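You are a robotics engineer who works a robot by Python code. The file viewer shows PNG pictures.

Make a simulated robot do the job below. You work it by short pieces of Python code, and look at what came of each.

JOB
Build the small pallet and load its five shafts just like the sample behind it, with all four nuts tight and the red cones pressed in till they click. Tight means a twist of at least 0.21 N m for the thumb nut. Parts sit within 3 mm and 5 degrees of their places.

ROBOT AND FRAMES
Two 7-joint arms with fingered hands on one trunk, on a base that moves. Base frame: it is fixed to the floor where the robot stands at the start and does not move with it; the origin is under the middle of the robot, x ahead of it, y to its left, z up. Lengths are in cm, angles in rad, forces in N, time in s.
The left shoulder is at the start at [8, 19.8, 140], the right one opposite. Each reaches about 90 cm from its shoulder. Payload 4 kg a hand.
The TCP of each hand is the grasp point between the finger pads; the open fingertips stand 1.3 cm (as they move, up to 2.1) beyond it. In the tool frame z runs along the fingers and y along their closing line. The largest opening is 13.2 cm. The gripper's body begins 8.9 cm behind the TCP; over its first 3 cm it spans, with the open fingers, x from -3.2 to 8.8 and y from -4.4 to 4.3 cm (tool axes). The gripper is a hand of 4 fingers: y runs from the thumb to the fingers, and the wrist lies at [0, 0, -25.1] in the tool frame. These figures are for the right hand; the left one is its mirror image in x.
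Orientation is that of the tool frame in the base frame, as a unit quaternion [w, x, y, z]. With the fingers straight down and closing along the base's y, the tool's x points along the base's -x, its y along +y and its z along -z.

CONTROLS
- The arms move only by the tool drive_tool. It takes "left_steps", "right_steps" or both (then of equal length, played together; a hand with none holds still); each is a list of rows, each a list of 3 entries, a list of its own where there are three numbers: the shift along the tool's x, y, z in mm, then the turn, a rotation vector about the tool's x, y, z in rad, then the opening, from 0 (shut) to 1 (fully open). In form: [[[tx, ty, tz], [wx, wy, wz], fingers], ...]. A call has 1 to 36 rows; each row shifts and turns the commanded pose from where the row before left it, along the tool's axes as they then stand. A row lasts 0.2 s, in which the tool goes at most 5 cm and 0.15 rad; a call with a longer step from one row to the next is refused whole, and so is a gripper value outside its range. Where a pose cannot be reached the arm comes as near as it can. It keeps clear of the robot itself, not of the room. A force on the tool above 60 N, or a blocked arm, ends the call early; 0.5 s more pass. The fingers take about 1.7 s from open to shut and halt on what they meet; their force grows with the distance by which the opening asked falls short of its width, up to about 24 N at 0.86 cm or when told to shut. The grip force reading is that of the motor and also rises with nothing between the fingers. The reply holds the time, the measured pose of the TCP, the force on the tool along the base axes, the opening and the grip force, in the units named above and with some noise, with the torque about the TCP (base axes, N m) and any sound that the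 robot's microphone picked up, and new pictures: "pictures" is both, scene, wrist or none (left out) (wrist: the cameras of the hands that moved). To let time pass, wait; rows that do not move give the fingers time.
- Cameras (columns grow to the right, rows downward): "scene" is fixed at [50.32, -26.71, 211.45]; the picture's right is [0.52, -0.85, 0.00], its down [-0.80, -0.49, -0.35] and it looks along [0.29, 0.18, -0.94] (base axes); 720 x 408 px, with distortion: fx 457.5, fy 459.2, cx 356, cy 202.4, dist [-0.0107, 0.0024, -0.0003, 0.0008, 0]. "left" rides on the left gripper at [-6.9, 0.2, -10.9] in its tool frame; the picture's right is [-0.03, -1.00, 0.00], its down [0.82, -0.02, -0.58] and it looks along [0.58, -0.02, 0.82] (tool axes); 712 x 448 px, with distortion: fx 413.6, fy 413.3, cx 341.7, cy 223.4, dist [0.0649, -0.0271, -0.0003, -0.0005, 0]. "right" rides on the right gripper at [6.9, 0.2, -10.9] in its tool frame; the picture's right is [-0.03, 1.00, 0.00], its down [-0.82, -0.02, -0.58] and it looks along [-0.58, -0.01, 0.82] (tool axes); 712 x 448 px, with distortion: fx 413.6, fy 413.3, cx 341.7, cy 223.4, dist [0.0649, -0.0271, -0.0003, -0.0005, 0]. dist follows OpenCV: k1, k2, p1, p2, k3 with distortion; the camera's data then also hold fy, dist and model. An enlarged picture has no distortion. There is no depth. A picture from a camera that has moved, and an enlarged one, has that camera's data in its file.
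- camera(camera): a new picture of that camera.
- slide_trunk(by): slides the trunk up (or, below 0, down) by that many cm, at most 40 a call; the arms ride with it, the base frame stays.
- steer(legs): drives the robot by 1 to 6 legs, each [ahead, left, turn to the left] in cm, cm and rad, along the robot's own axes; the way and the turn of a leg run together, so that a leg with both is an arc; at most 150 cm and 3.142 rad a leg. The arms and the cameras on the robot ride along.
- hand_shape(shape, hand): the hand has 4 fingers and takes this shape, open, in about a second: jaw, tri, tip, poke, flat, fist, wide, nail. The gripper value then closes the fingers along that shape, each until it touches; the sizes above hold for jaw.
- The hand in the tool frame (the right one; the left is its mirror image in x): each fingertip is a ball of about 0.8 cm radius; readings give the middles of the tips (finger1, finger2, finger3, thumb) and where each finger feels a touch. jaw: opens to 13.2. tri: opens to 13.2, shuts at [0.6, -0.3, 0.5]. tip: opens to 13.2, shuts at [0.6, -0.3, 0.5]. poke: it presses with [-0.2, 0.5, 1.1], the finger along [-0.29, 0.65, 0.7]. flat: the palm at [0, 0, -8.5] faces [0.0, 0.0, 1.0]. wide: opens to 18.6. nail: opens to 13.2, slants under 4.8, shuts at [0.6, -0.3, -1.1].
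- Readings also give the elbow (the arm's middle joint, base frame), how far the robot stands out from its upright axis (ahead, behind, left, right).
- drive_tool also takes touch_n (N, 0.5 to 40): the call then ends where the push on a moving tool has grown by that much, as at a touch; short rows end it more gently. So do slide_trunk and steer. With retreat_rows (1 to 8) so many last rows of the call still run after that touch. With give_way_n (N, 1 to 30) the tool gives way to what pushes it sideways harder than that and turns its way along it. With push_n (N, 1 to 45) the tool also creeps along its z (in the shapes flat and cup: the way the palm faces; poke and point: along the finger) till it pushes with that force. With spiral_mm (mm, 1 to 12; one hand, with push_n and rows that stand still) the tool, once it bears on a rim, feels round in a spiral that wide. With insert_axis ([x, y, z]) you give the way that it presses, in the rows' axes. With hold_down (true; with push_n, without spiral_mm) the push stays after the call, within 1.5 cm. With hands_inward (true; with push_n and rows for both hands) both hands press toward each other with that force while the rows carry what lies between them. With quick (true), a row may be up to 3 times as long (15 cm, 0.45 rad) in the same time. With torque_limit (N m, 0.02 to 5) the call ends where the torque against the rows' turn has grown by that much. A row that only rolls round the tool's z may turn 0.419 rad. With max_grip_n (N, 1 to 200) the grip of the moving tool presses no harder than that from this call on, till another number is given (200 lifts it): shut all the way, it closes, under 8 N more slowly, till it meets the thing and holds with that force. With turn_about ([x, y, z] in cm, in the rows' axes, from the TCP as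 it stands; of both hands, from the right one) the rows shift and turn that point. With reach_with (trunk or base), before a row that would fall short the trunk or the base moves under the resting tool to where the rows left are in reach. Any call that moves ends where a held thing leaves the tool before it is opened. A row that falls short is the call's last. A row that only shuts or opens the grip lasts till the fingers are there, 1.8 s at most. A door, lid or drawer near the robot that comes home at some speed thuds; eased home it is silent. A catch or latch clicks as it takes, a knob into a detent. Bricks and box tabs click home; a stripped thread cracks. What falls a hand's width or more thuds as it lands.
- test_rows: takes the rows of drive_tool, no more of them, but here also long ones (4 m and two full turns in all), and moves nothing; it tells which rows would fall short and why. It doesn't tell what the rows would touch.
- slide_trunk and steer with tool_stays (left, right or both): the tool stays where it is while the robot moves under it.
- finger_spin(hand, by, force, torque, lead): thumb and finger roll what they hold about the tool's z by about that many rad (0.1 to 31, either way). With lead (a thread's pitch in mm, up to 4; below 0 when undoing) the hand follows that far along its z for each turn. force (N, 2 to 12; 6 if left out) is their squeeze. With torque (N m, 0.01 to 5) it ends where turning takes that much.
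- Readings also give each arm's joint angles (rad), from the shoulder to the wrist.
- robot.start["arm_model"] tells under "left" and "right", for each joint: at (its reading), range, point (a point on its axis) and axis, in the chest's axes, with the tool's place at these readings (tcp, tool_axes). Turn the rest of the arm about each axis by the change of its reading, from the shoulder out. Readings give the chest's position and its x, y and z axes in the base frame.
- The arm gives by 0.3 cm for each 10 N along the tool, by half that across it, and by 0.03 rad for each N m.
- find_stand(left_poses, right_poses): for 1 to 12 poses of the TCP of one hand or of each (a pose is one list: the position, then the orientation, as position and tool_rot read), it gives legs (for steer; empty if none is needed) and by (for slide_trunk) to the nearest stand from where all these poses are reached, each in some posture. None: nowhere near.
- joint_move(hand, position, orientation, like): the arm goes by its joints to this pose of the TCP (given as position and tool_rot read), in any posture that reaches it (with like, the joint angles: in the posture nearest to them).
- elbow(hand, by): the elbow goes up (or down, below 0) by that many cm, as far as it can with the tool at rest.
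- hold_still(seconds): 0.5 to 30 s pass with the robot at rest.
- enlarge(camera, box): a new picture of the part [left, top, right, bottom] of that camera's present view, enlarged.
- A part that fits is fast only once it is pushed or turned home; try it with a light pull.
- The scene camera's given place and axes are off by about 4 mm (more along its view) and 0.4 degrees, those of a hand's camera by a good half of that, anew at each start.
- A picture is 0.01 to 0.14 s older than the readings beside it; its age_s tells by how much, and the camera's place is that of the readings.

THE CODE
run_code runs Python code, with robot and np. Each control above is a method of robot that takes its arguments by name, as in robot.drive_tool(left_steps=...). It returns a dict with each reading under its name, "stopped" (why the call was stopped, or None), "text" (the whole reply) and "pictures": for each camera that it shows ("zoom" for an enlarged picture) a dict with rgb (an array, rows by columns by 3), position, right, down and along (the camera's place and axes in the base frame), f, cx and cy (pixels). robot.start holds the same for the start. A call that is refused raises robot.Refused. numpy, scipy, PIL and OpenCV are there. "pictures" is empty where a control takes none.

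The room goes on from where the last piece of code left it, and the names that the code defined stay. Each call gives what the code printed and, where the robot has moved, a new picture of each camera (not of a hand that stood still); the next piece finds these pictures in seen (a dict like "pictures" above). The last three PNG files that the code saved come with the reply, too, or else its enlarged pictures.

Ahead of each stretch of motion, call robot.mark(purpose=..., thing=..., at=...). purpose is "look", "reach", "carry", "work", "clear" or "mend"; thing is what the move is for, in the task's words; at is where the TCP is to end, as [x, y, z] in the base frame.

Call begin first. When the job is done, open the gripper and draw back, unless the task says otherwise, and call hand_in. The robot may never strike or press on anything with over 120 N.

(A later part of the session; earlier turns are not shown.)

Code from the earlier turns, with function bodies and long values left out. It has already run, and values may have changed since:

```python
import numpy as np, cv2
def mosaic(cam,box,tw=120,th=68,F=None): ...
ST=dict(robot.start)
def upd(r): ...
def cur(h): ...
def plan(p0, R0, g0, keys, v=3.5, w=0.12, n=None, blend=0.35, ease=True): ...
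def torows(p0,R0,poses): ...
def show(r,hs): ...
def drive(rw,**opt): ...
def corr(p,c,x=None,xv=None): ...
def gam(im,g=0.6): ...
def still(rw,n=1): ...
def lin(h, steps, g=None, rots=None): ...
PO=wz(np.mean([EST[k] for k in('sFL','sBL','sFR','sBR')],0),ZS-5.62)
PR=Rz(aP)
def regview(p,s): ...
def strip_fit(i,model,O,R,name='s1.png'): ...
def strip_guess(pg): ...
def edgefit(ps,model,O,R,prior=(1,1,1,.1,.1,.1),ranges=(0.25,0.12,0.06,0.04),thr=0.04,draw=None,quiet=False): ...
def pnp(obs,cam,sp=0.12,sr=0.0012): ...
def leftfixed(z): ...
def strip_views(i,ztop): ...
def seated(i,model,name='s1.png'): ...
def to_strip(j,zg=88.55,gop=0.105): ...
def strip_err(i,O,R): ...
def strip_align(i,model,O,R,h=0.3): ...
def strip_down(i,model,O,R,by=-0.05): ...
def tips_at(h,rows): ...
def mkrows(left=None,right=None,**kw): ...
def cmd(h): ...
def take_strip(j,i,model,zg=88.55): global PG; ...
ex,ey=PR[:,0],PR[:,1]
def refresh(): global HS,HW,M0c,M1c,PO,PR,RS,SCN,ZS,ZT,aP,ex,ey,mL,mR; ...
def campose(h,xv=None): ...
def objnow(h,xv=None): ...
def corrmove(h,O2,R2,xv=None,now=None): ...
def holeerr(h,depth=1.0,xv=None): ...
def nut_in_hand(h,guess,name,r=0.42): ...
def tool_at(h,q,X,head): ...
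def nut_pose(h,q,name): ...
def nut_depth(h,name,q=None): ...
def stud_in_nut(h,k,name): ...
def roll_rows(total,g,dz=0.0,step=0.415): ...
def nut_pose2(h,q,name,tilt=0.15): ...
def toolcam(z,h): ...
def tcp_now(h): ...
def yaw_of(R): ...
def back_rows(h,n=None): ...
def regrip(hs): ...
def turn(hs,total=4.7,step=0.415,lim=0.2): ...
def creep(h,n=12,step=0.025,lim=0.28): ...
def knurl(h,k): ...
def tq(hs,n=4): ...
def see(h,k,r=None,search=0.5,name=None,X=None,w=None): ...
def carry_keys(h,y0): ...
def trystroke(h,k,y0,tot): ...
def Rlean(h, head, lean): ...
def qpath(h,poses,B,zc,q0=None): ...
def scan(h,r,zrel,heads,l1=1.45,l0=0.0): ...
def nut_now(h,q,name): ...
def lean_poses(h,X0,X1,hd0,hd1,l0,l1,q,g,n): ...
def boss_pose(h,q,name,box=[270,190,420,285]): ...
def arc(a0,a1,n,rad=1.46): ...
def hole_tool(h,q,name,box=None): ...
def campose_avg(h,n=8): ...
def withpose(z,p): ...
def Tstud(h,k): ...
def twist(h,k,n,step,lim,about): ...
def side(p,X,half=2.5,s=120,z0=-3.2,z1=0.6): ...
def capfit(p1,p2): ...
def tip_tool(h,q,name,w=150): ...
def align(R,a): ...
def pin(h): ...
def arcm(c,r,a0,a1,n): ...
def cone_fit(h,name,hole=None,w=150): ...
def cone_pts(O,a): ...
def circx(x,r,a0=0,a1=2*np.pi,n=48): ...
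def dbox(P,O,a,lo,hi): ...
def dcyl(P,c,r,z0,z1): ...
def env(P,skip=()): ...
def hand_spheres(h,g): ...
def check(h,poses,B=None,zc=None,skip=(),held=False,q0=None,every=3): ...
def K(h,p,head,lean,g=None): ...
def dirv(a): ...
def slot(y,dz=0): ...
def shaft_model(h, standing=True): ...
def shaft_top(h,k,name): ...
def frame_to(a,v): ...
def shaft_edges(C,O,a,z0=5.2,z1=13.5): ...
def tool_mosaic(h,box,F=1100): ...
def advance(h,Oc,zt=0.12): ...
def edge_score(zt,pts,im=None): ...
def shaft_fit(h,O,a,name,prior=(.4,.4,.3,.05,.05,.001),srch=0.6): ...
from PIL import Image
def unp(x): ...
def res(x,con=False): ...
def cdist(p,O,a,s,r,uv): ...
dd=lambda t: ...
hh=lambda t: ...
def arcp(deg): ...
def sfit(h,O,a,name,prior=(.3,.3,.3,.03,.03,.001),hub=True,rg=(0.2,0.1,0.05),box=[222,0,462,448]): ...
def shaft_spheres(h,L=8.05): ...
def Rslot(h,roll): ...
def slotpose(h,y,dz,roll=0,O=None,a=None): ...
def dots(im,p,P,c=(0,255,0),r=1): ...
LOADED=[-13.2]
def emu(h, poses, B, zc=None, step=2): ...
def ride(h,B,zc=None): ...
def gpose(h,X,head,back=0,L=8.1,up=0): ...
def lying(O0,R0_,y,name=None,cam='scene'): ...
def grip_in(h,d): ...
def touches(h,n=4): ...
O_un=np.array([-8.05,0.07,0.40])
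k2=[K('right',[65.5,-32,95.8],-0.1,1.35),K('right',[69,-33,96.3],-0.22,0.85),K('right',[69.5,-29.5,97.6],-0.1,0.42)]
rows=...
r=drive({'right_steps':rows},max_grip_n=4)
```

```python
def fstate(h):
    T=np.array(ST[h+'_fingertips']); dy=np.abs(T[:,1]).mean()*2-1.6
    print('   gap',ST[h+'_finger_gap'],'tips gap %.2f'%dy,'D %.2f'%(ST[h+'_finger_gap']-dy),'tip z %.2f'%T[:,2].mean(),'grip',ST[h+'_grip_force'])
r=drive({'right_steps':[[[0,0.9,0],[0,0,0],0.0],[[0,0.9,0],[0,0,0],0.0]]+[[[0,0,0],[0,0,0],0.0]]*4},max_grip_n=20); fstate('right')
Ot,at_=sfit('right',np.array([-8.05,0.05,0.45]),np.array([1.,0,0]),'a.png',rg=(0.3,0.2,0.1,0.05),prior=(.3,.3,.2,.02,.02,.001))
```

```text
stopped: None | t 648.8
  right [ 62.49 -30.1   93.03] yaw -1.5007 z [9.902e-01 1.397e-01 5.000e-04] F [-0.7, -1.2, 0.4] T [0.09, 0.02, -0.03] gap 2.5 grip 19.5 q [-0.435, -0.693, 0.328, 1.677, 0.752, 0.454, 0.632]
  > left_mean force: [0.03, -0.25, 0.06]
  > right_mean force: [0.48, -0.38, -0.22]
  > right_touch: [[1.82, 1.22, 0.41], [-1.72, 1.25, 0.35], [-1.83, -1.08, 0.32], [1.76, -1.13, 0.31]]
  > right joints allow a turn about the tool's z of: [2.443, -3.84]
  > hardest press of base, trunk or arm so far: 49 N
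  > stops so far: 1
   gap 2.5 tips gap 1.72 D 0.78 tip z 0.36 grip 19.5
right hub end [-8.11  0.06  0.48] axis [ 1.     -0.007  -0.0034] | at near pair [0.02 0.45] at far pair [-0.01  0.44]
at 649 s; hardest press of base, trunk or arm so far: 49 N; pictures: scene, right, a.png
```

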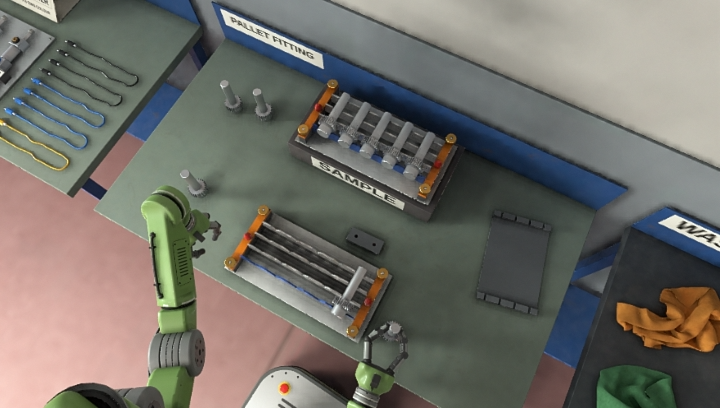

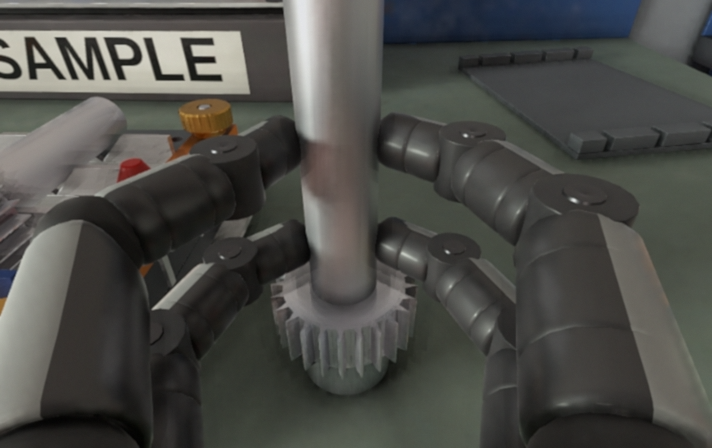

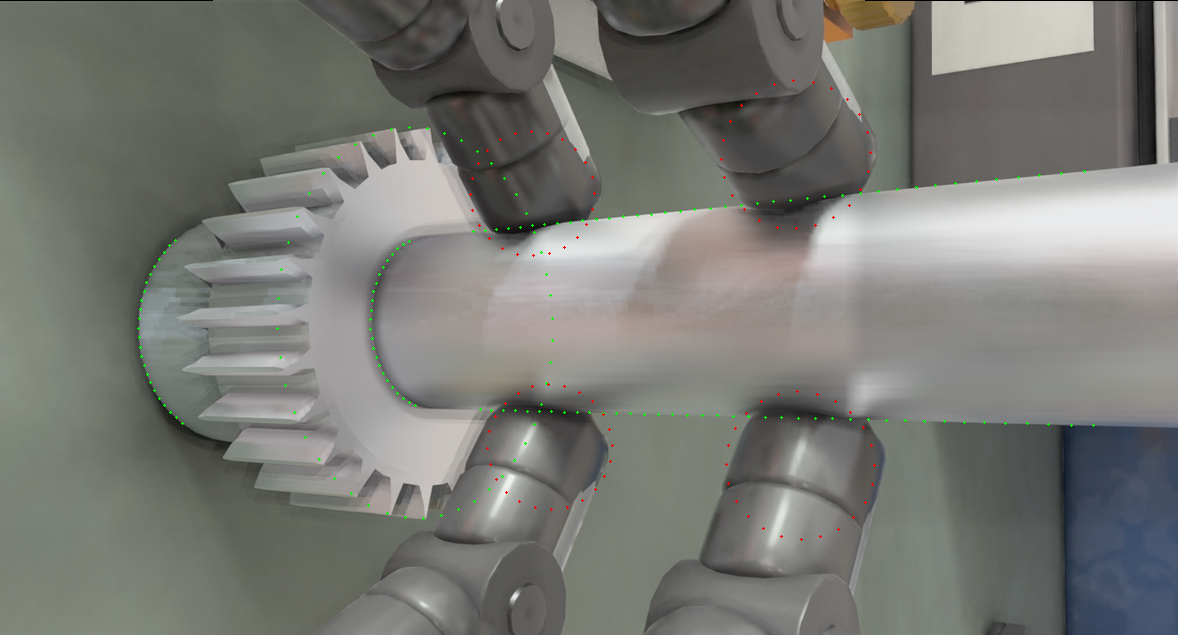

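```python
r=drive({'right_steps':[[[-1.75,0,0],[0,0,0],0.0]]*4+[[[0,0,0],[0,0,0],0.0]]*2}); fstate('right')
Ot,at_=sfit('right',np.array([-7.9,0.05,0.45]),np.array([1.,0,0]),'a.png',rg=(0.4,0.2,0.1,0.05),prior=(.4,.3,.2,.02,.02,.001))
```

```text
stopped: None | t 650.1
  right [ 62.54 -30.03  92.96] yaw -2.4513 z [0.9902 0.1396 0.0104] F [-0.1, -0.4, 12.3] T [0.06, 0.06, -0.01] gap 2.5 grip 20.1 q [-0.431, -0.677, 0.311, 1.669, 0.712, 0.464, 0.668]
  > left_mean force: [-0.1, 0.16, 0.02]
  > right_mean force: [0.27, -0.5, 12.17]
  > right_touch: [[1.82, 1.26, 0.36], [-1.77, 1.18, 0.36], [-1.86, -1.12, 0.27], [1.92, -1.2, 0.27]]
  > right joints allow a turn about the tool's z of: [2.269, -3.84]
  > hardest press of base, trunk or arm so far: 49 N
  > stops so far: 1
   gap 2.5 tips gap 1.71 D 0.79 tip z 0.37 grip 20.1
right hub end [-8.09  0.05  0.41] axis [ 1.     -0.0062  0.0055] | at near pair [0.01 0.44] at far pair [-0.01  0.46]
at 650 s; hardest press of base, trunk or arm so far: 49 N; pictures: scene, right, a.png
```

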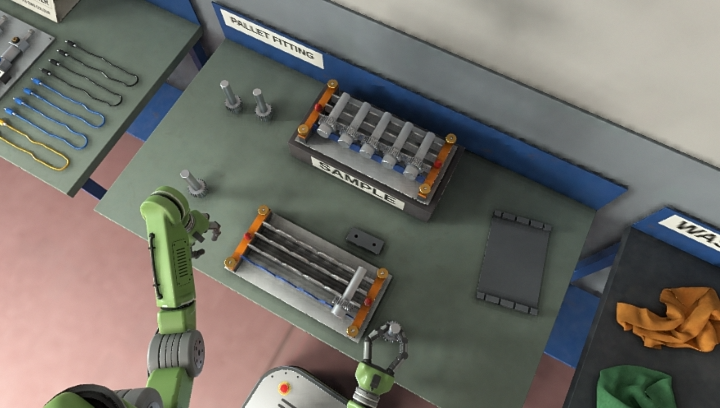

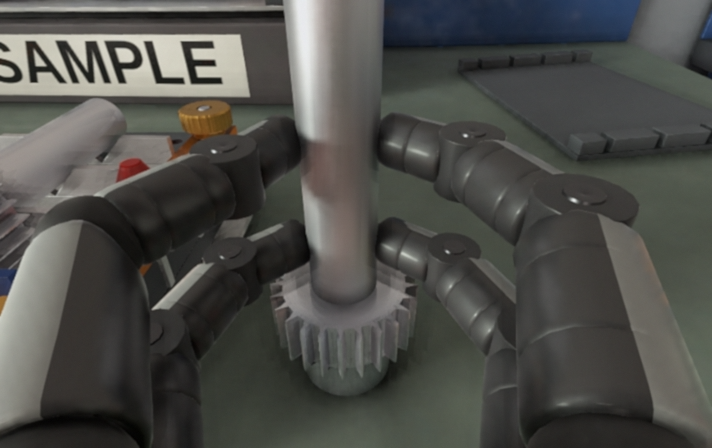

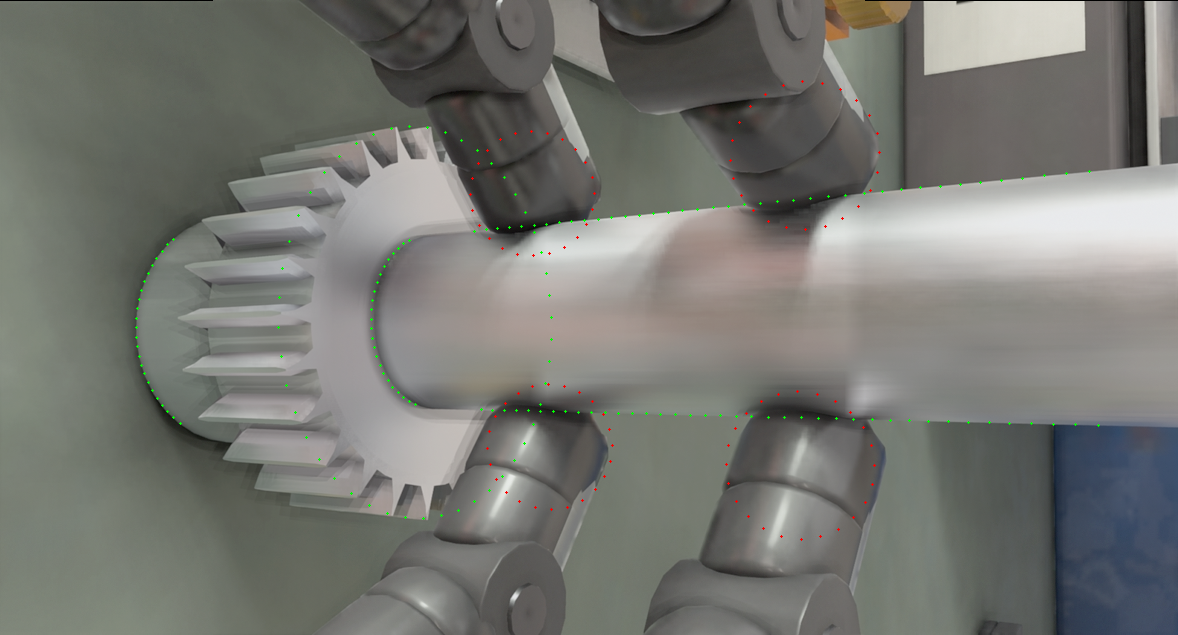

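```python
r=drive({'right_steps':[[[-1.9,0,-0.35],[0,-0.004,0],0.0]]*5+[[[0,0,0],[0,0,0],0.0]]*2}); fstate('right')
Ot,at_=sfit('right',Ot,at_,'a.png',rg=(0.4,0.2,0.1,0.05),prior=(.4,.3,.2,.02,.02,.001))
```

```text
stopped: None | t 651.6
  right [ 62.52 -30.09  92.9 ] yaw -2.1478 z [0.9912 0.1326 0.0046] F [2.1, -0.2, 25.0] T [0.04, -0.09, 0.01] gap 2.5 grip 20.3 q [-0.433, -0.677, 0.318, 1.663, 0.735, 0.466, 0.648]
  > left_mean force: [-0.06, 0.03, -0.13]
  > right_mean force: [1.6, -0.35, 25.5]
  > right_touch: [[1.78, 1.23, 0.39], [-1.84, 1.18, 0.33], [-1.86, -1.04, 0.36], [1.91, -1.08, 0.37]]
  > right joints allow a turn about the tool's z of: [2.269, -3.84]
  > hardest press of base, trunk or arm so far: 49 N
  > stops so far: 1
   gap 2.5 tips gap 1.67 D 0.83 tip z 0.36 grip 20.3
right hub end [-7.91  0.06  0.45] axis [ 1.     -0.0063  0.002 ] | at near pair [0.02 0.46] at far pair [-0.    0.47]
at 652 s; hardest press of base, trunk or arm so far: 49 N; pictures: scene, right, a.png
```

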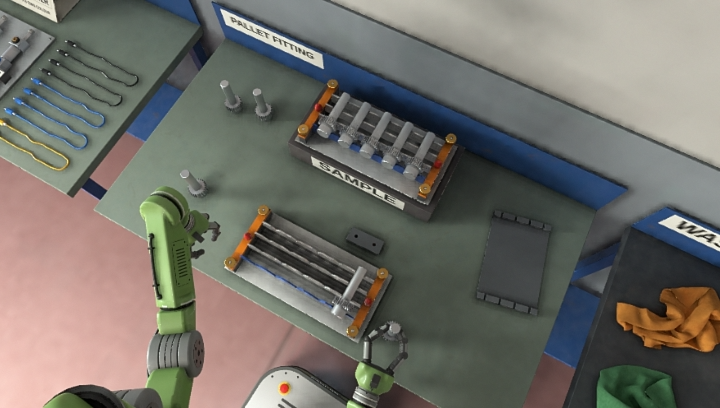

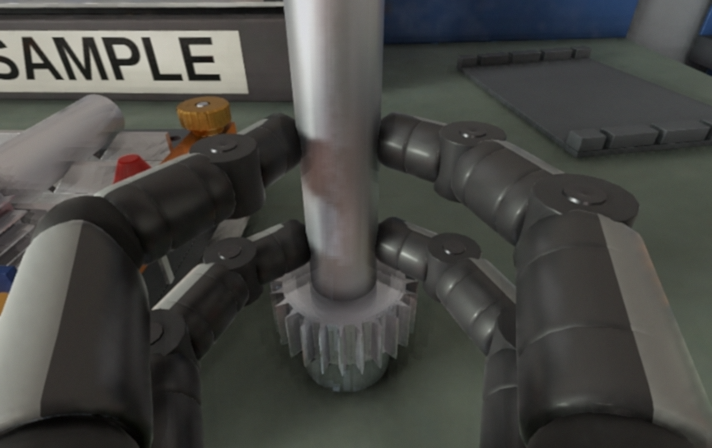

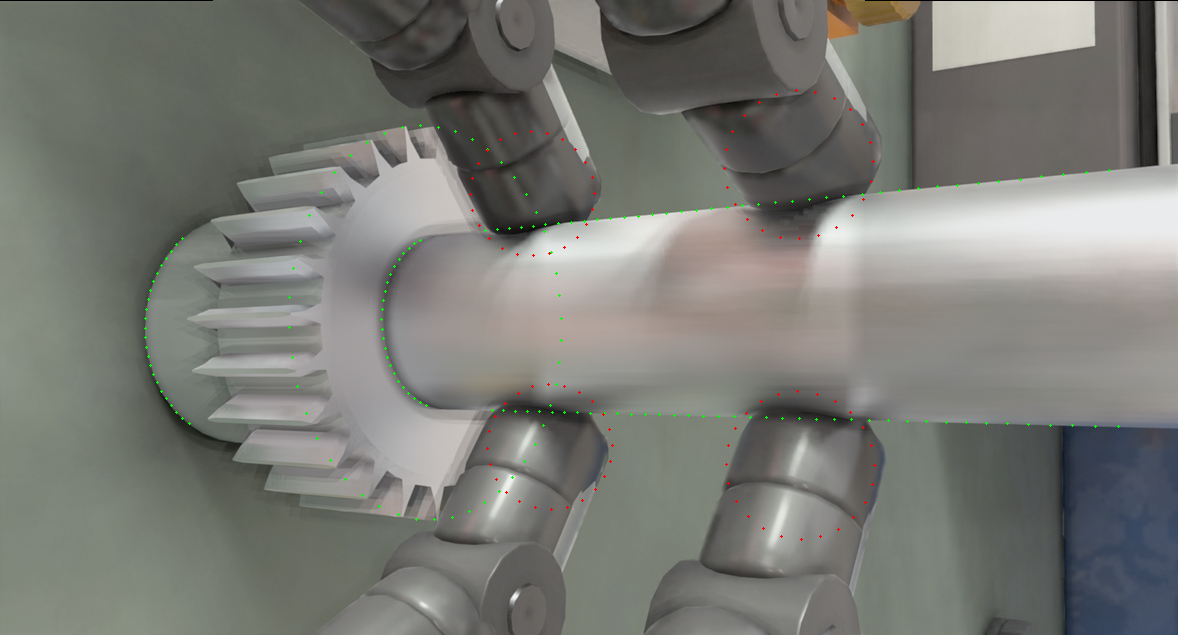

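```python
rows=[[[4.1,0,0.45],[0,0.005,0],0.0]]*4+[[[0,0,0],[0,0,0],0.25],[[0.5,0,0.9],[0,0.025,0],0.25],[[0.4,0,0.8],[0,0.025,0],0.25],[[0,0,0],[0,0,0],0.22]]
r=drive({'right_steps':rows})
r=drive({'right_steps':[[[0,0,0],[0,0,0],0.0]]*3},max_grip_n=4); fstate('right')
r=drive({'right_steps':[[[0,0,0],[0,0,0],0.0]]*5},max_grip_n=22); fstate('right')
Ot,at_=sfit('right',np.array([-8.05,0.03,-0.1]),np.array([1.,0,0.05]),'a.png',rg=(0.4,0.2,0.1,0.05),prior=(.4,.3,.2,.02,.02,.001))
```

```text
stopped: None | t 654.8
  right [ 62.57 -30.13  92.98] yaw -3.0708 z [0.9887 0.141  0.0508] F [-0.4, 0.4, -0.3] T [0.02, -0.02, 0.02] gap 2.75 grip 0.1 q [-0.429, -0.644, 0.269, 1.658, 0.597, 0.515, 0.745]
  > right joints allow a turn about the tool's z of: [2.269, -3.84]
  > hardest press of base, trunk or arm so far: 49 N
  > stops so far: 1
stopped: None | t 655.8
  right [ 62.58 -30.13  92.98] yaw -3.0708 z [0.9887 0.141  0.0508] F [-0.4, -0.1, 1.1] T [0.02, 0.02, 0.01] gap 2.07 grip 4.1 q [-0.429, -0.644, 0.269, 1.658, 0.595, 0.515, 0.745]
  > left_mean force: [0.09, -0.14, -0.04]
  > right_mean force: [-0.08, 0.07, 0.11]
  > right_touch: [[1.76, 1.22, 0.46], [-1.82, 1.25, 0.34], [-1.8, -1.2, 0.38], [1.92, -1.04, 0.51]]
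  > right joints allow a turn about the tool's z of: [2.269, -3.84]
  > hardest press of base, trunk or arm so far: 49 N
  > stops so far: 1
   gap 2.07 tips gap 2.04 D 0.03 tip z 0.51 grip 4.1
stopped: None | t 656.9
  right [ 62.8  -30.09  93.17] yaw -3.0736 z [0.9893 0.1354 0.0536] F [3.0, -0.7, 1.2] T [0.02, -0.11, -0.05] gap 2.19 grip 22.2 q [-0.431, -0.639, 0.267, 1.655, 0.595, 0.52, 0.742]
  > left_mean force: [0.12, -0.03, -0.11]
  > right_mean force: [1.6, -0.16, 0.04]
  > right_touch: [[1.75, 1.26, 0.37], [-1.85, 1.22, 0.3], [-1.79, -1.25, 0.2], [1.9, -1.08, 0.44]]
  > right joints allow a turn about the tool's z of: [2.269, -3.84]
  > hardest press of base, trunk or arm so far: 49 N
  > stops so far: 1
   gap 2.19 tips gap 1.62 D 0.57 tip z 0.41 grip 22.2
right hub end [-8.12 -0.03 -0.24] axis [0.9987 0.0029 0.051 ] | at near pair [-0.01  0.09] at far pair [0.   0.27]
at 657 s; hardest press of base, trunk or arm so far: 49 N; pictures: scene, right, a.png
```

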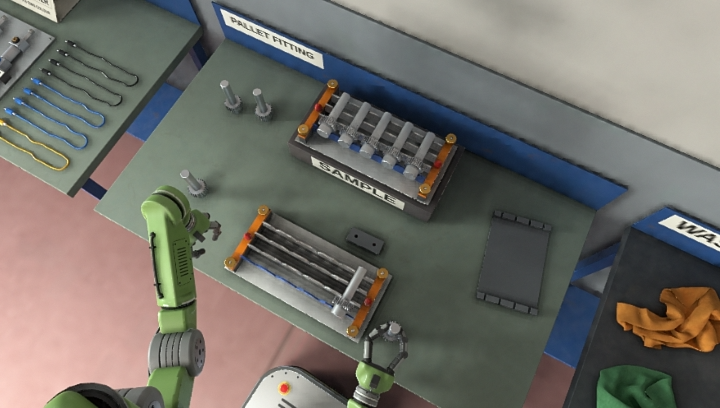

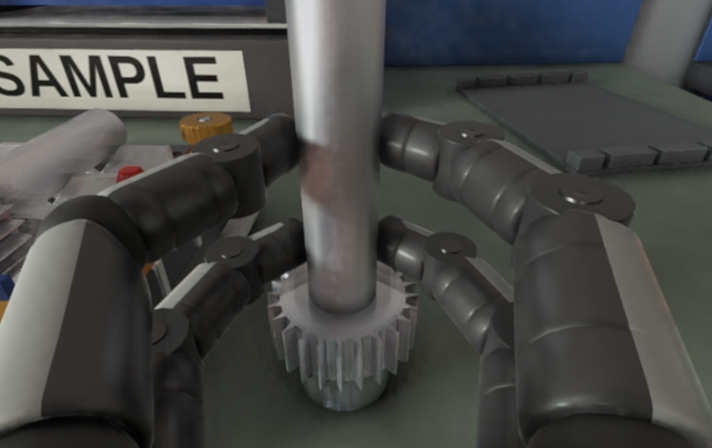

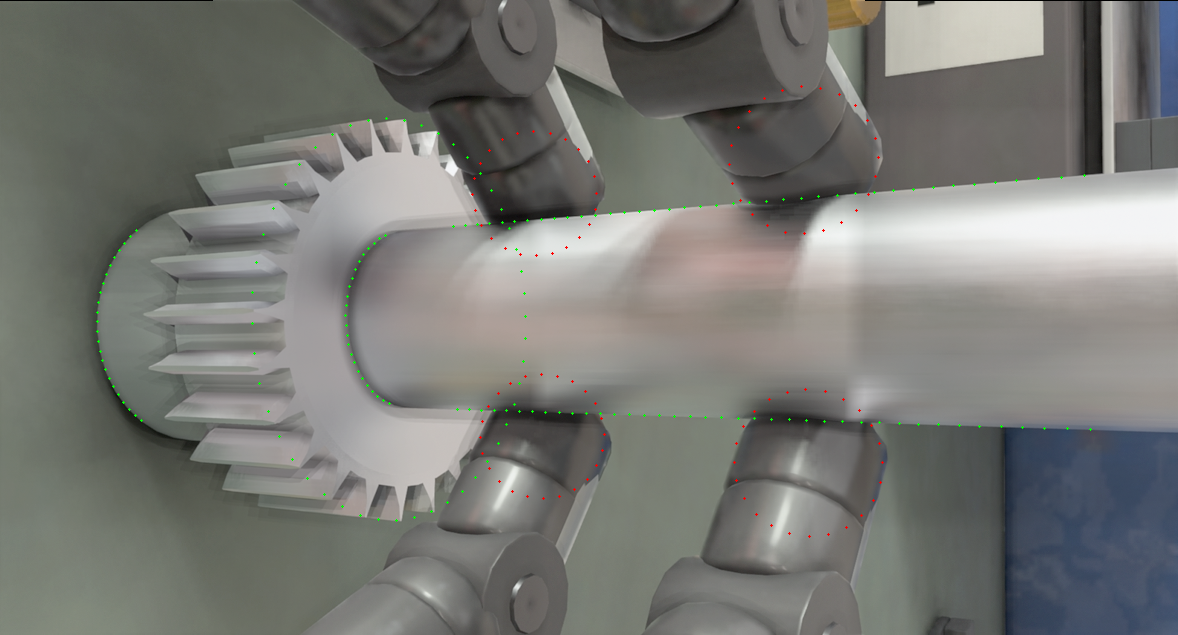

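```python
robot.mark(purpose='carry',thing='shaft',at=[float(x) for x in slotpose('right',-6.6,0,0,O=O_un)[0]])
r=drive(still(lin('right',[[0,0,d] for d in(0.1,0.15,0.15,0.15,0.15,0.15)]),2)); fstate('right')
Ot,at_=sfit('right',Ot,at_,'a.png',rg=(0.4,0.2,0.1,0.05),prior=(.4,.3,.2,.02,.02,.001))
```

```text
stopped: None | t 658.6
  right [ 62.69 -30.17  93.97] yaw -3.0708 z [0.9888 0.1411 0.048 ] F [0.4, -0.2, -9.1] T [-0.01, 0.01, 0.0] gap 2.19 grip 22.3 q [-0.431, -0.668, 0.291, 1.684, 0.641, 0.496, 0.709]
  > left_mean force: [0.18, 0.08, -0.08]
  > right_mean force: [-0.22, 0.0, -8.39]
  > right_touch: [[1.83, 1.2, 0.44], [-1.78, 1.22, 0.2], [-1.83, -1.17, 0.23], [1.91, -1.15, 0.4]]
  > right joints allow a turn about the tool's z of: [2.269, -3.84]
  > hardest press of base, trunk or arm so far: 49 N
  > stops so far: 1
   gap 2.19 tips gap 1.62 D 0.57 tip z 0.41 grip 22.3
right hub end [-8.23 -0.05 -0.43] axis [0.9976 0.0042 0.0697] | at near pair [-0.02  0.02] at far pair [-0.    0.27]
at 659 s; hardest press of base, trunk or arm so far: 49 N; pictures: scene, right, a.png
```

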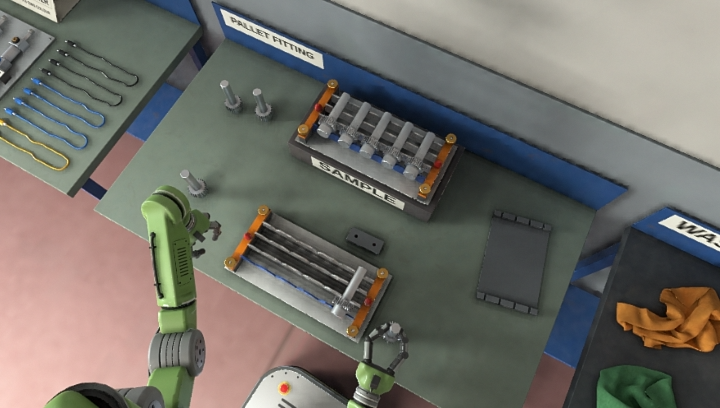

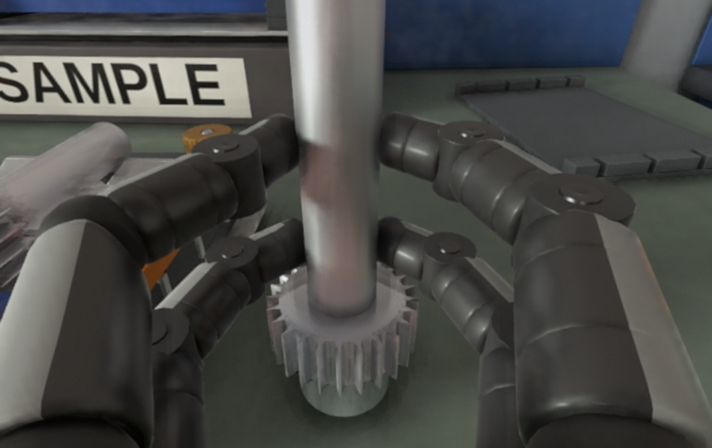

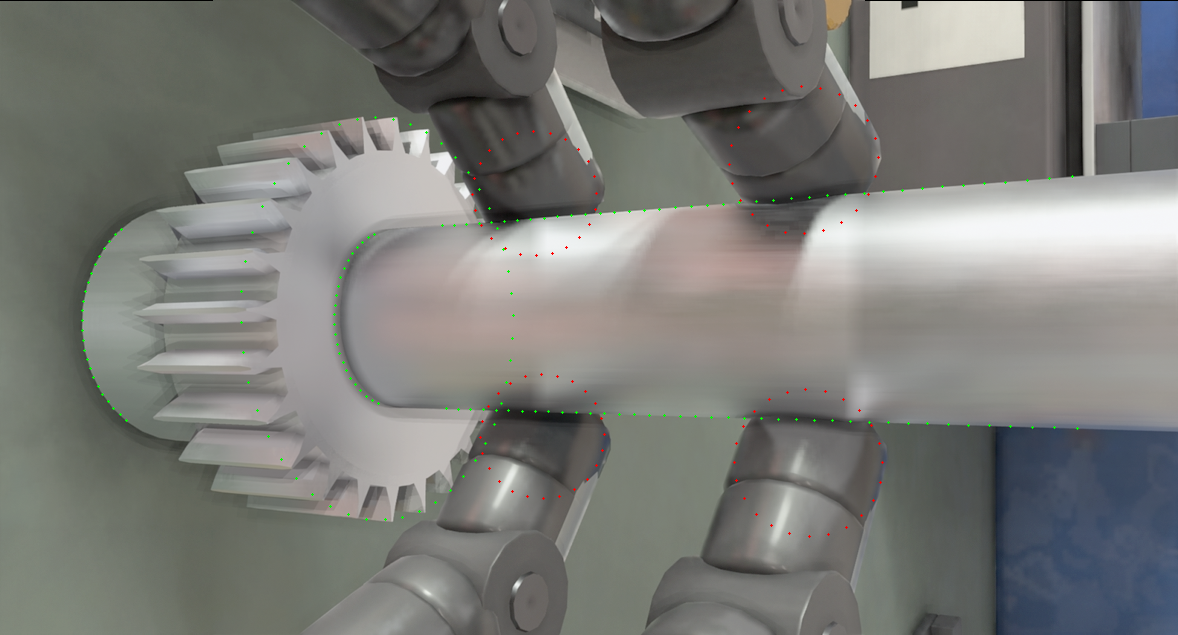

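```python
r=drive(still(mkrows(right=k2,v=2.0,w=0.075),1)); fstate('right')
Ot,at_=sfit('right',np.array([-8.15,0.0,0.1]),np.array([1.,0,0.02]),'a.png',rg=(0.5,0.3,0.1,0.05),prior=(.3,.3,.3,.04,.04,.001))
```

```text
stopped: None | t 663.4
  right [ 69.5  -29.37  97.39] yaw -0.0962 z [ 0.4072 -0.0392 -0.9125] F [0.4, -0.2, -8.0] T [-0.01, -0.24, 0.01] gap 2.19 grip 21.5 q [-0.318, -0.565, 1.562, 0.906, 2.402, 1.824, -1.754]
  > right_touch: [[1.8, 1.17, 0.37], [-1.75, 1.28, 0.23], [-1.78, -1.16, 0.15], [1.79, -1.11, 0.43]]
  > right joints allow a turn about the tool's z of: [5.061, -1.222]
  > hardest press of base, trunk or arm so far: 49 N
  > stops so far: 1
   gap 2.19 tips gap 1.62 D 0.57 tip z 0.41 grip 21.5
right hub end [-8.02 -0.03 -0.41] axis [0.9976 0.0041 0.0694] | at near pair [-0.    0.02] at far pair [0.01 0.27]
at 663 s; hardest press of base, trunk or arm so far: 49 N; pictures: scene, right, a.png
```

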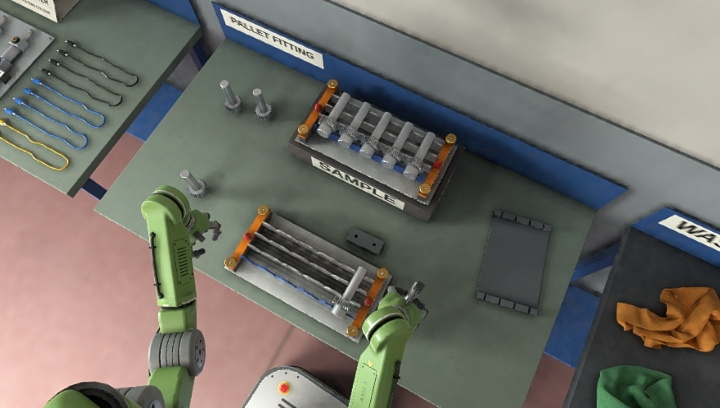

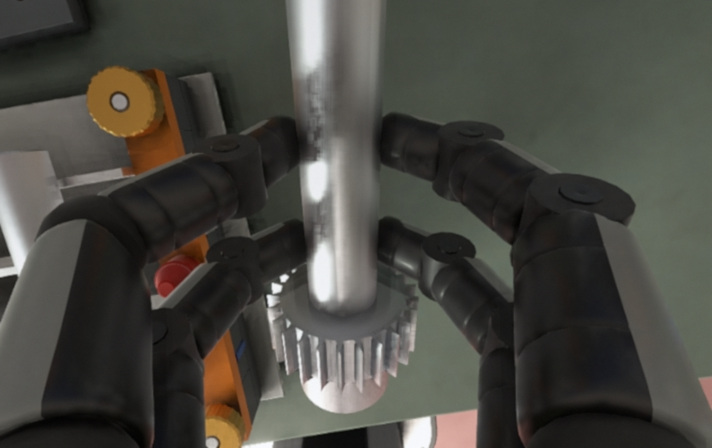

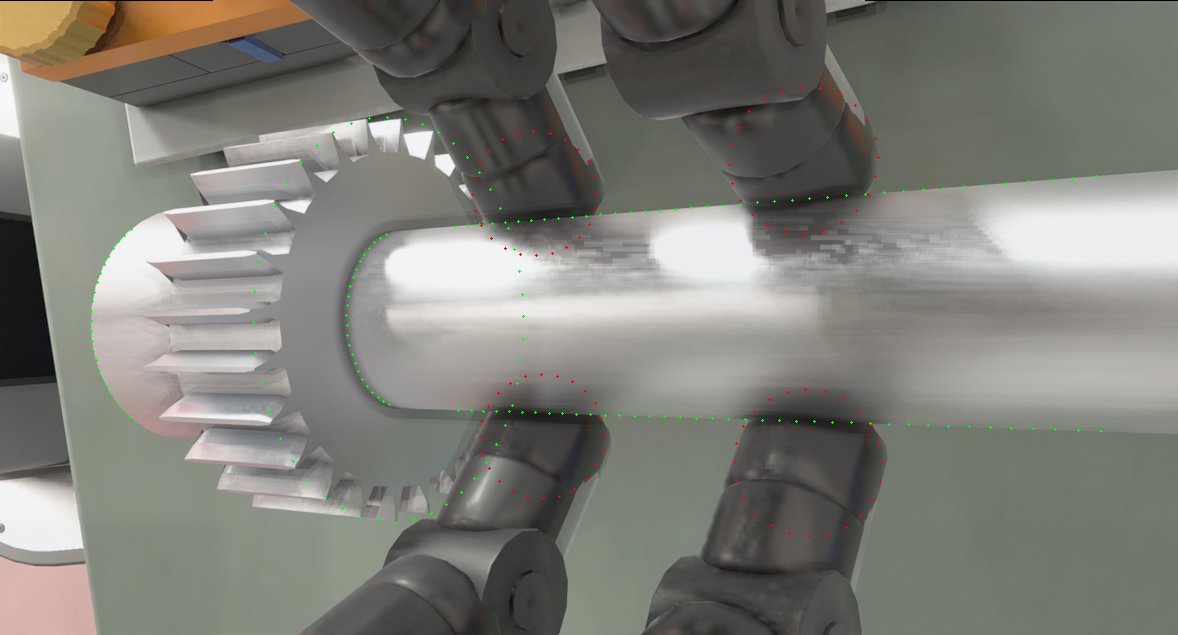

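```python
O1=np.array([-8.08,-0.03,-0.41]); a1_=at_.copy()
pe,Re=slotpose('right',-6.6,3.5,0,O=O1,a=a1_)
k3=[K('right',[68.5,-22,99.3],0.02,0.16),(pe+[0.6,-3.5,4.1],Re,None),(pe+[0,-0.3,1.4],Re,None),(pe,Re,None)]
p0,R0=cmd('right'); a3=plan(p0,R0,0,k3,v=2.0,w=0.07); check('right',a3,held=True,skip=('h1',),every=40); rw=still({'right_steps':torows(p0,R0,a3)},1)
t=robot.test_rows(**rw)['text']; print(t,pe)
if 'every row' in t:
    r=drive(rw); fstate('right')
    Ot,at_=sfit('right',O1,a1_,'a.png',rg=(0.3,0.1,0.05),prior=(.3,.3,.3,.04,.04,.001))
    pT,RT=cur('right'); print('hub end in pallet',(PR.T@(pT+RT@Ot-PO)).round(2),(PR.T@RT@at_).round(4))
    lying(PO,PR,-13.2)
```

```text
right n 14 ik err 0.001 max dq 0.10 {'pallet': (-0.3, 13, 27), 'slot-13': (0.8, 10, 27)}
    0 [-0.32 -0.51  1.56  0.85  2.39  1.86 -1.77] 0.0
    13 [-0.65  0.21  1.18  0.37  2.39  2.09 -1.71] 0.0
every row is in reach
right fingertips at the last pose, as now bent (base frame): [[68.1, -10.7, 94.8], [64.5, -10.8, 94.6], [64.3, -7.6, 94.6], [68.0, -7.4, 94.8]] [66.19133576 -9.11898849 95.11705843]
stopped: None | t 667.2
  right [66.07 -9.24 94.9 ] yaw 0.0621 z [ 0.0719  0.0022 -0.9974] F [-0.5, -1.1, -9.0] T [0.0, -0.26, -0.01] gap 2.18 grip 22.1 q [-0.651, 0.176, 1.164, 0.45, 2.353, 2.149, -1.735]
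  > right_touch: [[1.81, 1.24, 0.39], [-1.82, 1.23, 0.29], [-1.77, -1.12, 0.21], [1.94, -1.07, 0.41]]
  > right joints allow a turn about the tool's z of: [5.061, -1.396]
  > hardest press of base, trunk or arm so far: 49 N
  > stops so far: 1
   gap 2.18 tips gap 1.62 D 0.56 tip z 0.41 grip 22.1
right hub end [-8.01 -0.03 -0.4 ] axis [0.9977 0.0035 0.0672] | at near pair [-0.    0.02] at far pair [0.01 0.26]
hub end in pallet [-7.06 -6.69  8.48] [ 1.     -0.0025  0.0047]
y -13.2 centre [  0.02 -13.18   5.22] axis [ 1.    -0.013 -0.001]
at 667 s; hardest press of base, trunk or arm so far: 49 N; pictures: scene, right, a.png
```

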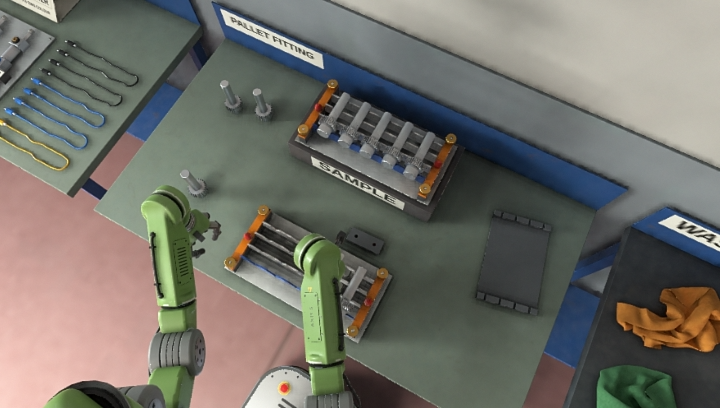

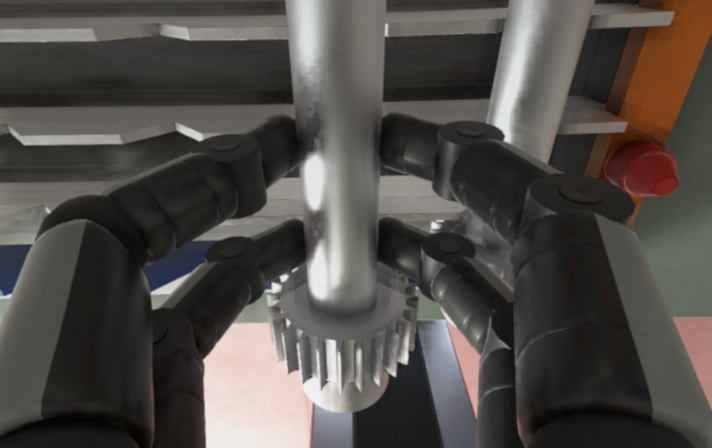

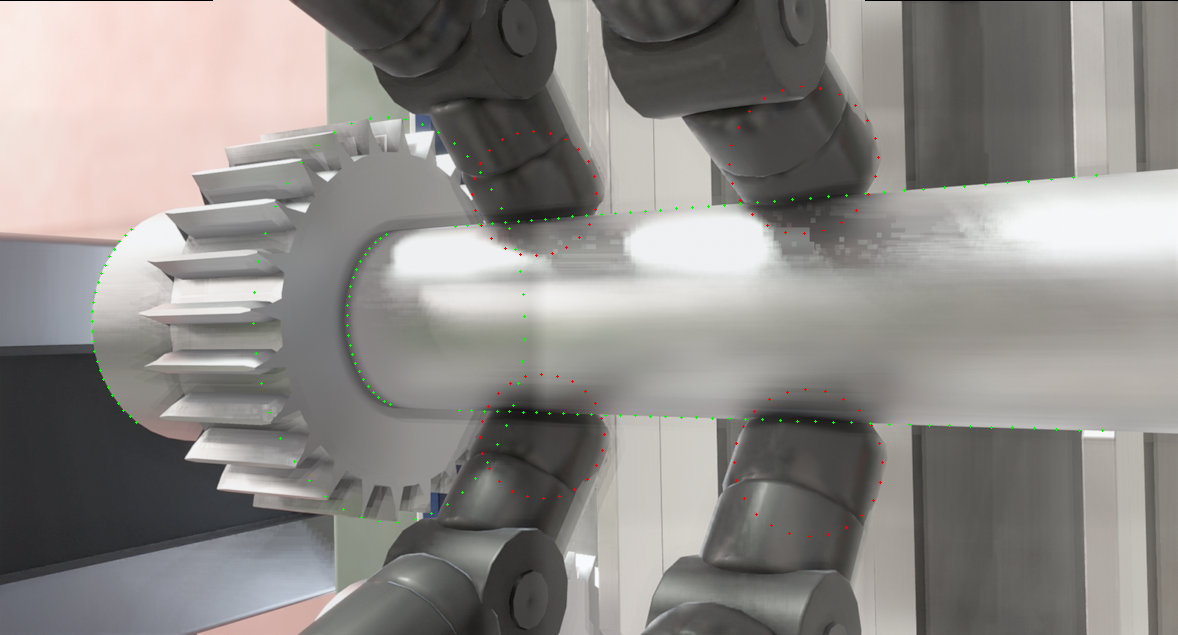

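```python
def strips_view(h,name,box=[0,0,712,200]):
    z=corr(mosaic(h,box,tw=200,th=126,F=900),h); im=gam(z['rgb'],0.8).copy()
    for x in(-1.8,1.8,5.4):
        for dx in(-0.2,0.2):
            P=PO+np.array([[x+dx,y,5.05] for y in np.arange(-17,17,0.4)])@PR.T; P=P[(P-z['position'])@z['along']>4]; dots(im,z,P)
            P=PO+np.array([[x+dx,y,zz] for y in(-6.6,-13.2,0,6.6,13.2) for zz in np.arange(3.6,4.0,0.1)])@PR.T; P=P[(P-z['position'])@z['along']>4]; dots(im,z,P,(255,0,0))
    for y in LOADED:
        O=PO+PR@np.array([-7,y,5.22]); m,Rs=shaft_edges(z['position'],O,ex); dots(im,z,O+m[:,:3]@Rs.T,(255,255,0))
    Image.fromarray(im).save(name)
strips_view('right','a.png')
```

```text
at 667 s; hardest press of base, trunk or arm so far: 49 N; pictures: a.png
```

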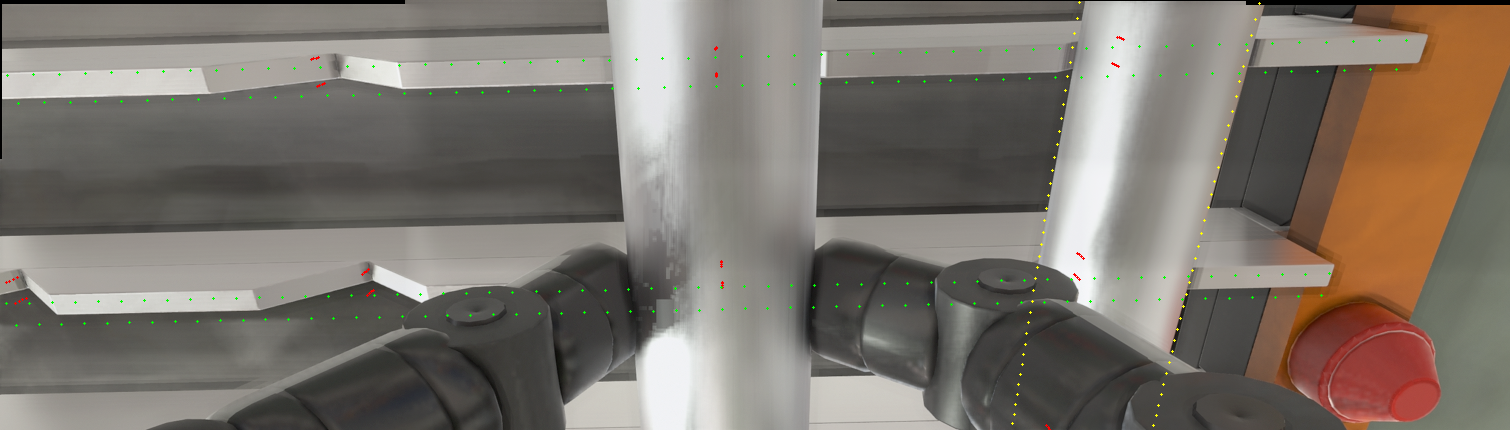

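```python
robot.mark(purpose='carry',thing='shaft',at=[66.27,-9.2,91.6])
st=[np.array([0,0,-d])+ex*s+ey*s*0.3 for d,s in zip((0.3,0.6,0.7,0.6,0.4,0.25,0.2,0.15,0.12,0.1,0.08),(0.1,0.1)+(0,)*9)]
r=drive(still(lin('right',st),2),touch_n=13); fstate('right')
Ot,at_=sfit('right',Ot,at_,'a.png',rg=(0.4,0.2,0.1,0.05),prior=(.3,.3,.3,.04,.04,.001))
pT,RT=cur('right'); print('hub end in pallet',(PR.T@(pT+RT@Ot-PO)).round(2),(PR.T@RT@at_).round(4))
```

```text
stopped: None | t 670.1
  right [66.27 -9.07 91.62] yaw 0.0601 z [ 0.0719  0.0022 -0.9974] F [0.6, 0.7, -8.4] T [0.01, -0.29, -0.01] gap 1.97 grip 22.3 q [-0.649, 0.19, 1.063, 0.473, 2.41, 2.049, -1.676]
  > left_mean force: [-0.05, -0.15, 0.09]
  > right_mean force: [0.29, 0.28, -8.4]
  > right_touch: [[1.89, 1.05, 0.29], [-1.86, 1.13, 0.27], [-1.77, -1.29, 0.24], [1.83, -1.18, 0.22]]
  > right joints allow a turn about the tool's z of: [4.887, -1.396]
  > hardest press of base, trunk or arm so far: 49 N
  > stops so far: 1
   gap 1.97 tips gap 1.03 D 0.94 tip z 0.34 grip 22.3
right hub end [-8.02 -0.01 -0.31] axis [ 0.9988 -0.005   0.0483] | at near pair [-0.04 -0.01] at far pair [-0.06  0.16]
hub end in pallet [-6.85 -6.54  5.11] [0.9997 0.0041 0.0237]
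at 670 s; hardest press of base, trunk or arm so far: 49 N; pictures: scene, right, a.png
```

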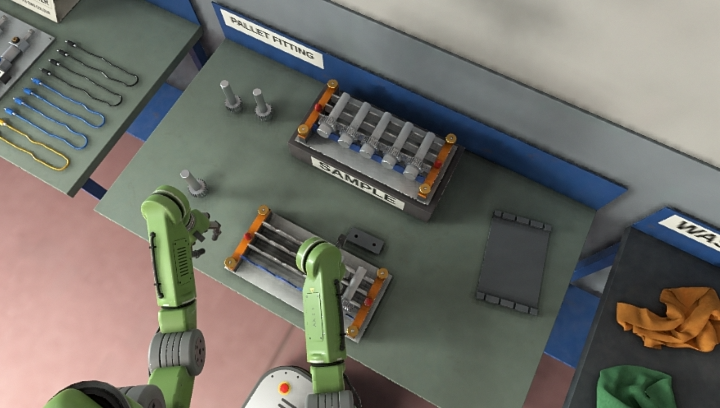

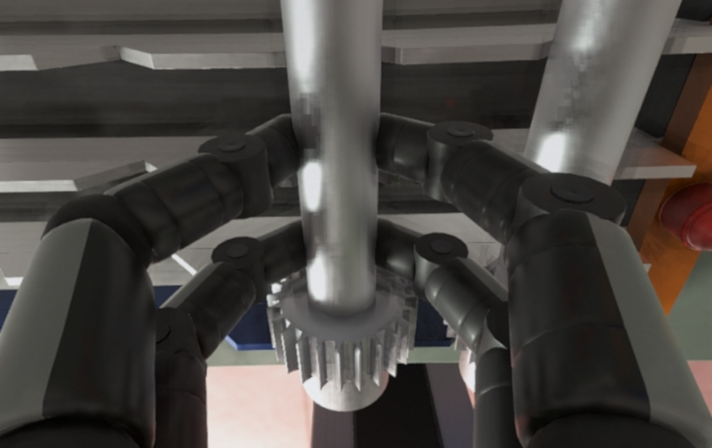

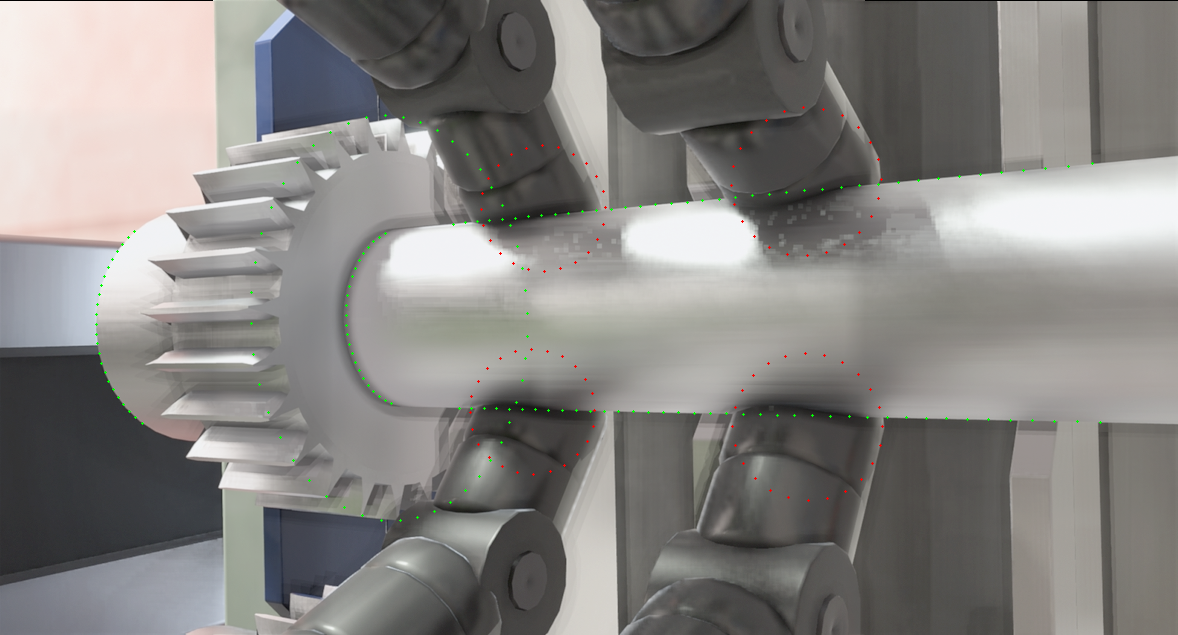

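```python
r=drive(still(lin('right',[[0,0,-0.1]]*4),2),touch_n=8); fstate('right')
if ST['right_ft_force'][2]>-6.5 or r['stopped']:
    robot.mark(purpose='clear',thing='shaft',at=[66.0,-9.1,97])
    rows=[[[0,0,0],[0,0,0],0.24],[[0,0,0],[0,0,0],0.24]]
    rw=lin('right',[[0,0,d] for d in(0.4,0.9,1.3,1.3,1.0,0.5)],g=0.24); rw['right_steps']=rows+rw['right_steps']
    r=drive(rw); fstate('right')
    im=lying(PO,PR,-6.6); Image.fromarray(im).save('a.png')
```

```text
stopped: None | t 671.5
  right [66.45 -9.02 91.49] yaw 0.0601 z [ 0.0679  0.002  -0.9977] F [1.8, -1.6, -2.3] T [0.0, -0.25, -0.13] gap 1.96 grip 22.1 q [-0.649, 0.197, 1.054, 0.471, 2.412, 2.046, -1.672]
  > left_mean force: [0.14, 0.15, 0.01]
  > right_mean force: [0.74, -0.96, -2.54]
  > right_touch: [[1.8, 1.21, 0.32], [-1.78, 1.06, 0.28], [-1.76, -1.21, 0.23], [1.87, -1.18, 0.36]]
  > right joints allow a turn about the tool's z of: [4.887, -1.396]
  > hardest press of base, trunk or arm so far: 49 N
  > stops so far: 1
   gap 1.96 tips gap 1.07 D 0.89 tip z 0.34 grip 22.1
stopped: None | t 675.2
  right [66.27 -9.06 96.68] yaw 0.0621 z [ 0.0679  0.0021 -0.9977] F [-0.5, -0.1, 0.5] T [-0.01, 0.04, 0.03] gap 3.24 grip 0.0 q [-0.651, 0.199, 1.182, 0.435, 2.325, 2.196, -1.763]
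  > right joints allow a turn about the tool's z of: [5.236, -1.222]
  > hardest press of base, trunk or arm so far: 49 N
  > stops so far: 1
   gap 3.24 tips gap 3.05 D 0.19 tip z 0.47 grip 0.0
y -6.6 centre [ 0.2  -6.58  5.22] axis [ 1.    -0.017 -0.002]
at 675 s; hardest press of base, trunk or arm so far: 49 N; pictures: scene, right, a.png
```

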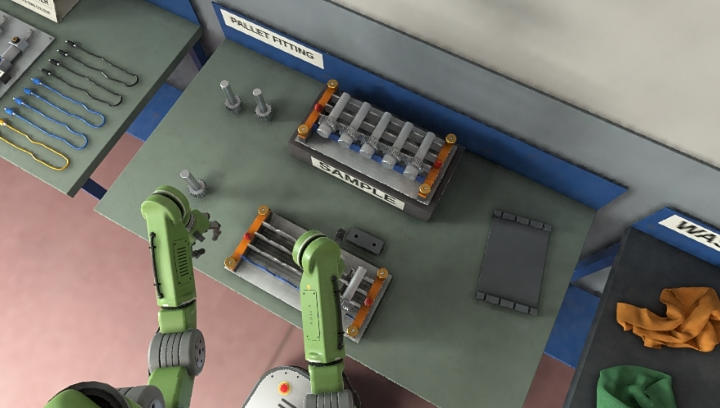

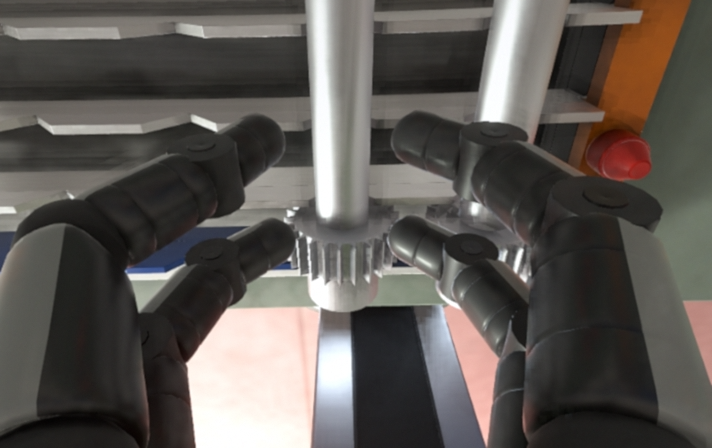

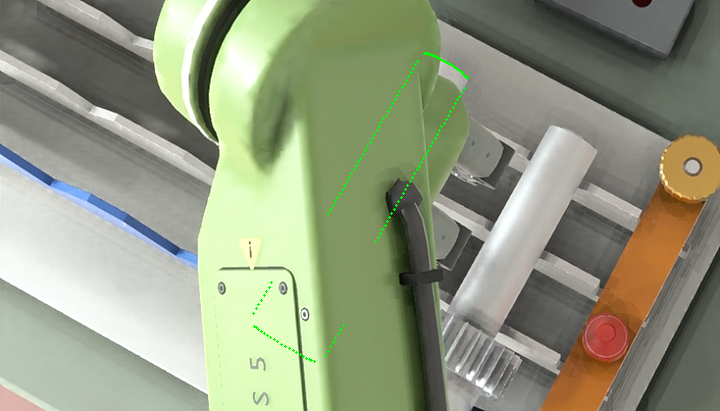

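```python
z=corr(mosaic('right',[270,170,570,330],tw=120,th=76,F=1900),'right'); im=gam(z['rgb'],0.8).copy()
for y in(-13.2,-6.6):
    O=PO+PR@np.array([-7,y,5.22]); Rs=frame_to(ex,z['position']-O)
    m=np.vstack([arcm([0,0,4.4],1.2,-1.3,1.3,24),arcm([0,0,0.1],1.8,-1.2,1.2,24),arcm([0,0,4.4],2.7,-1.6,1.6,30)]); dots(im,z,O+m[:,:3]@Rs.T,(0,255,0) if y==-6.6 else (255,255,0))
for x in(-1.8,-5.4):
    for dx in(-0.2,0.2): dots(im,z,PO+np.array([[x+dx,y,5.05] for y in np.arange(-17,0,0.3)])@PR.T,(255,0,0))
Image.fromarray(im).save('a.png'); print(im.shape)
```

```text
(733, 1369, 3)
at 675 s; hardest press of base, trunk or arm so far: 49 N; pictures: a.png
```

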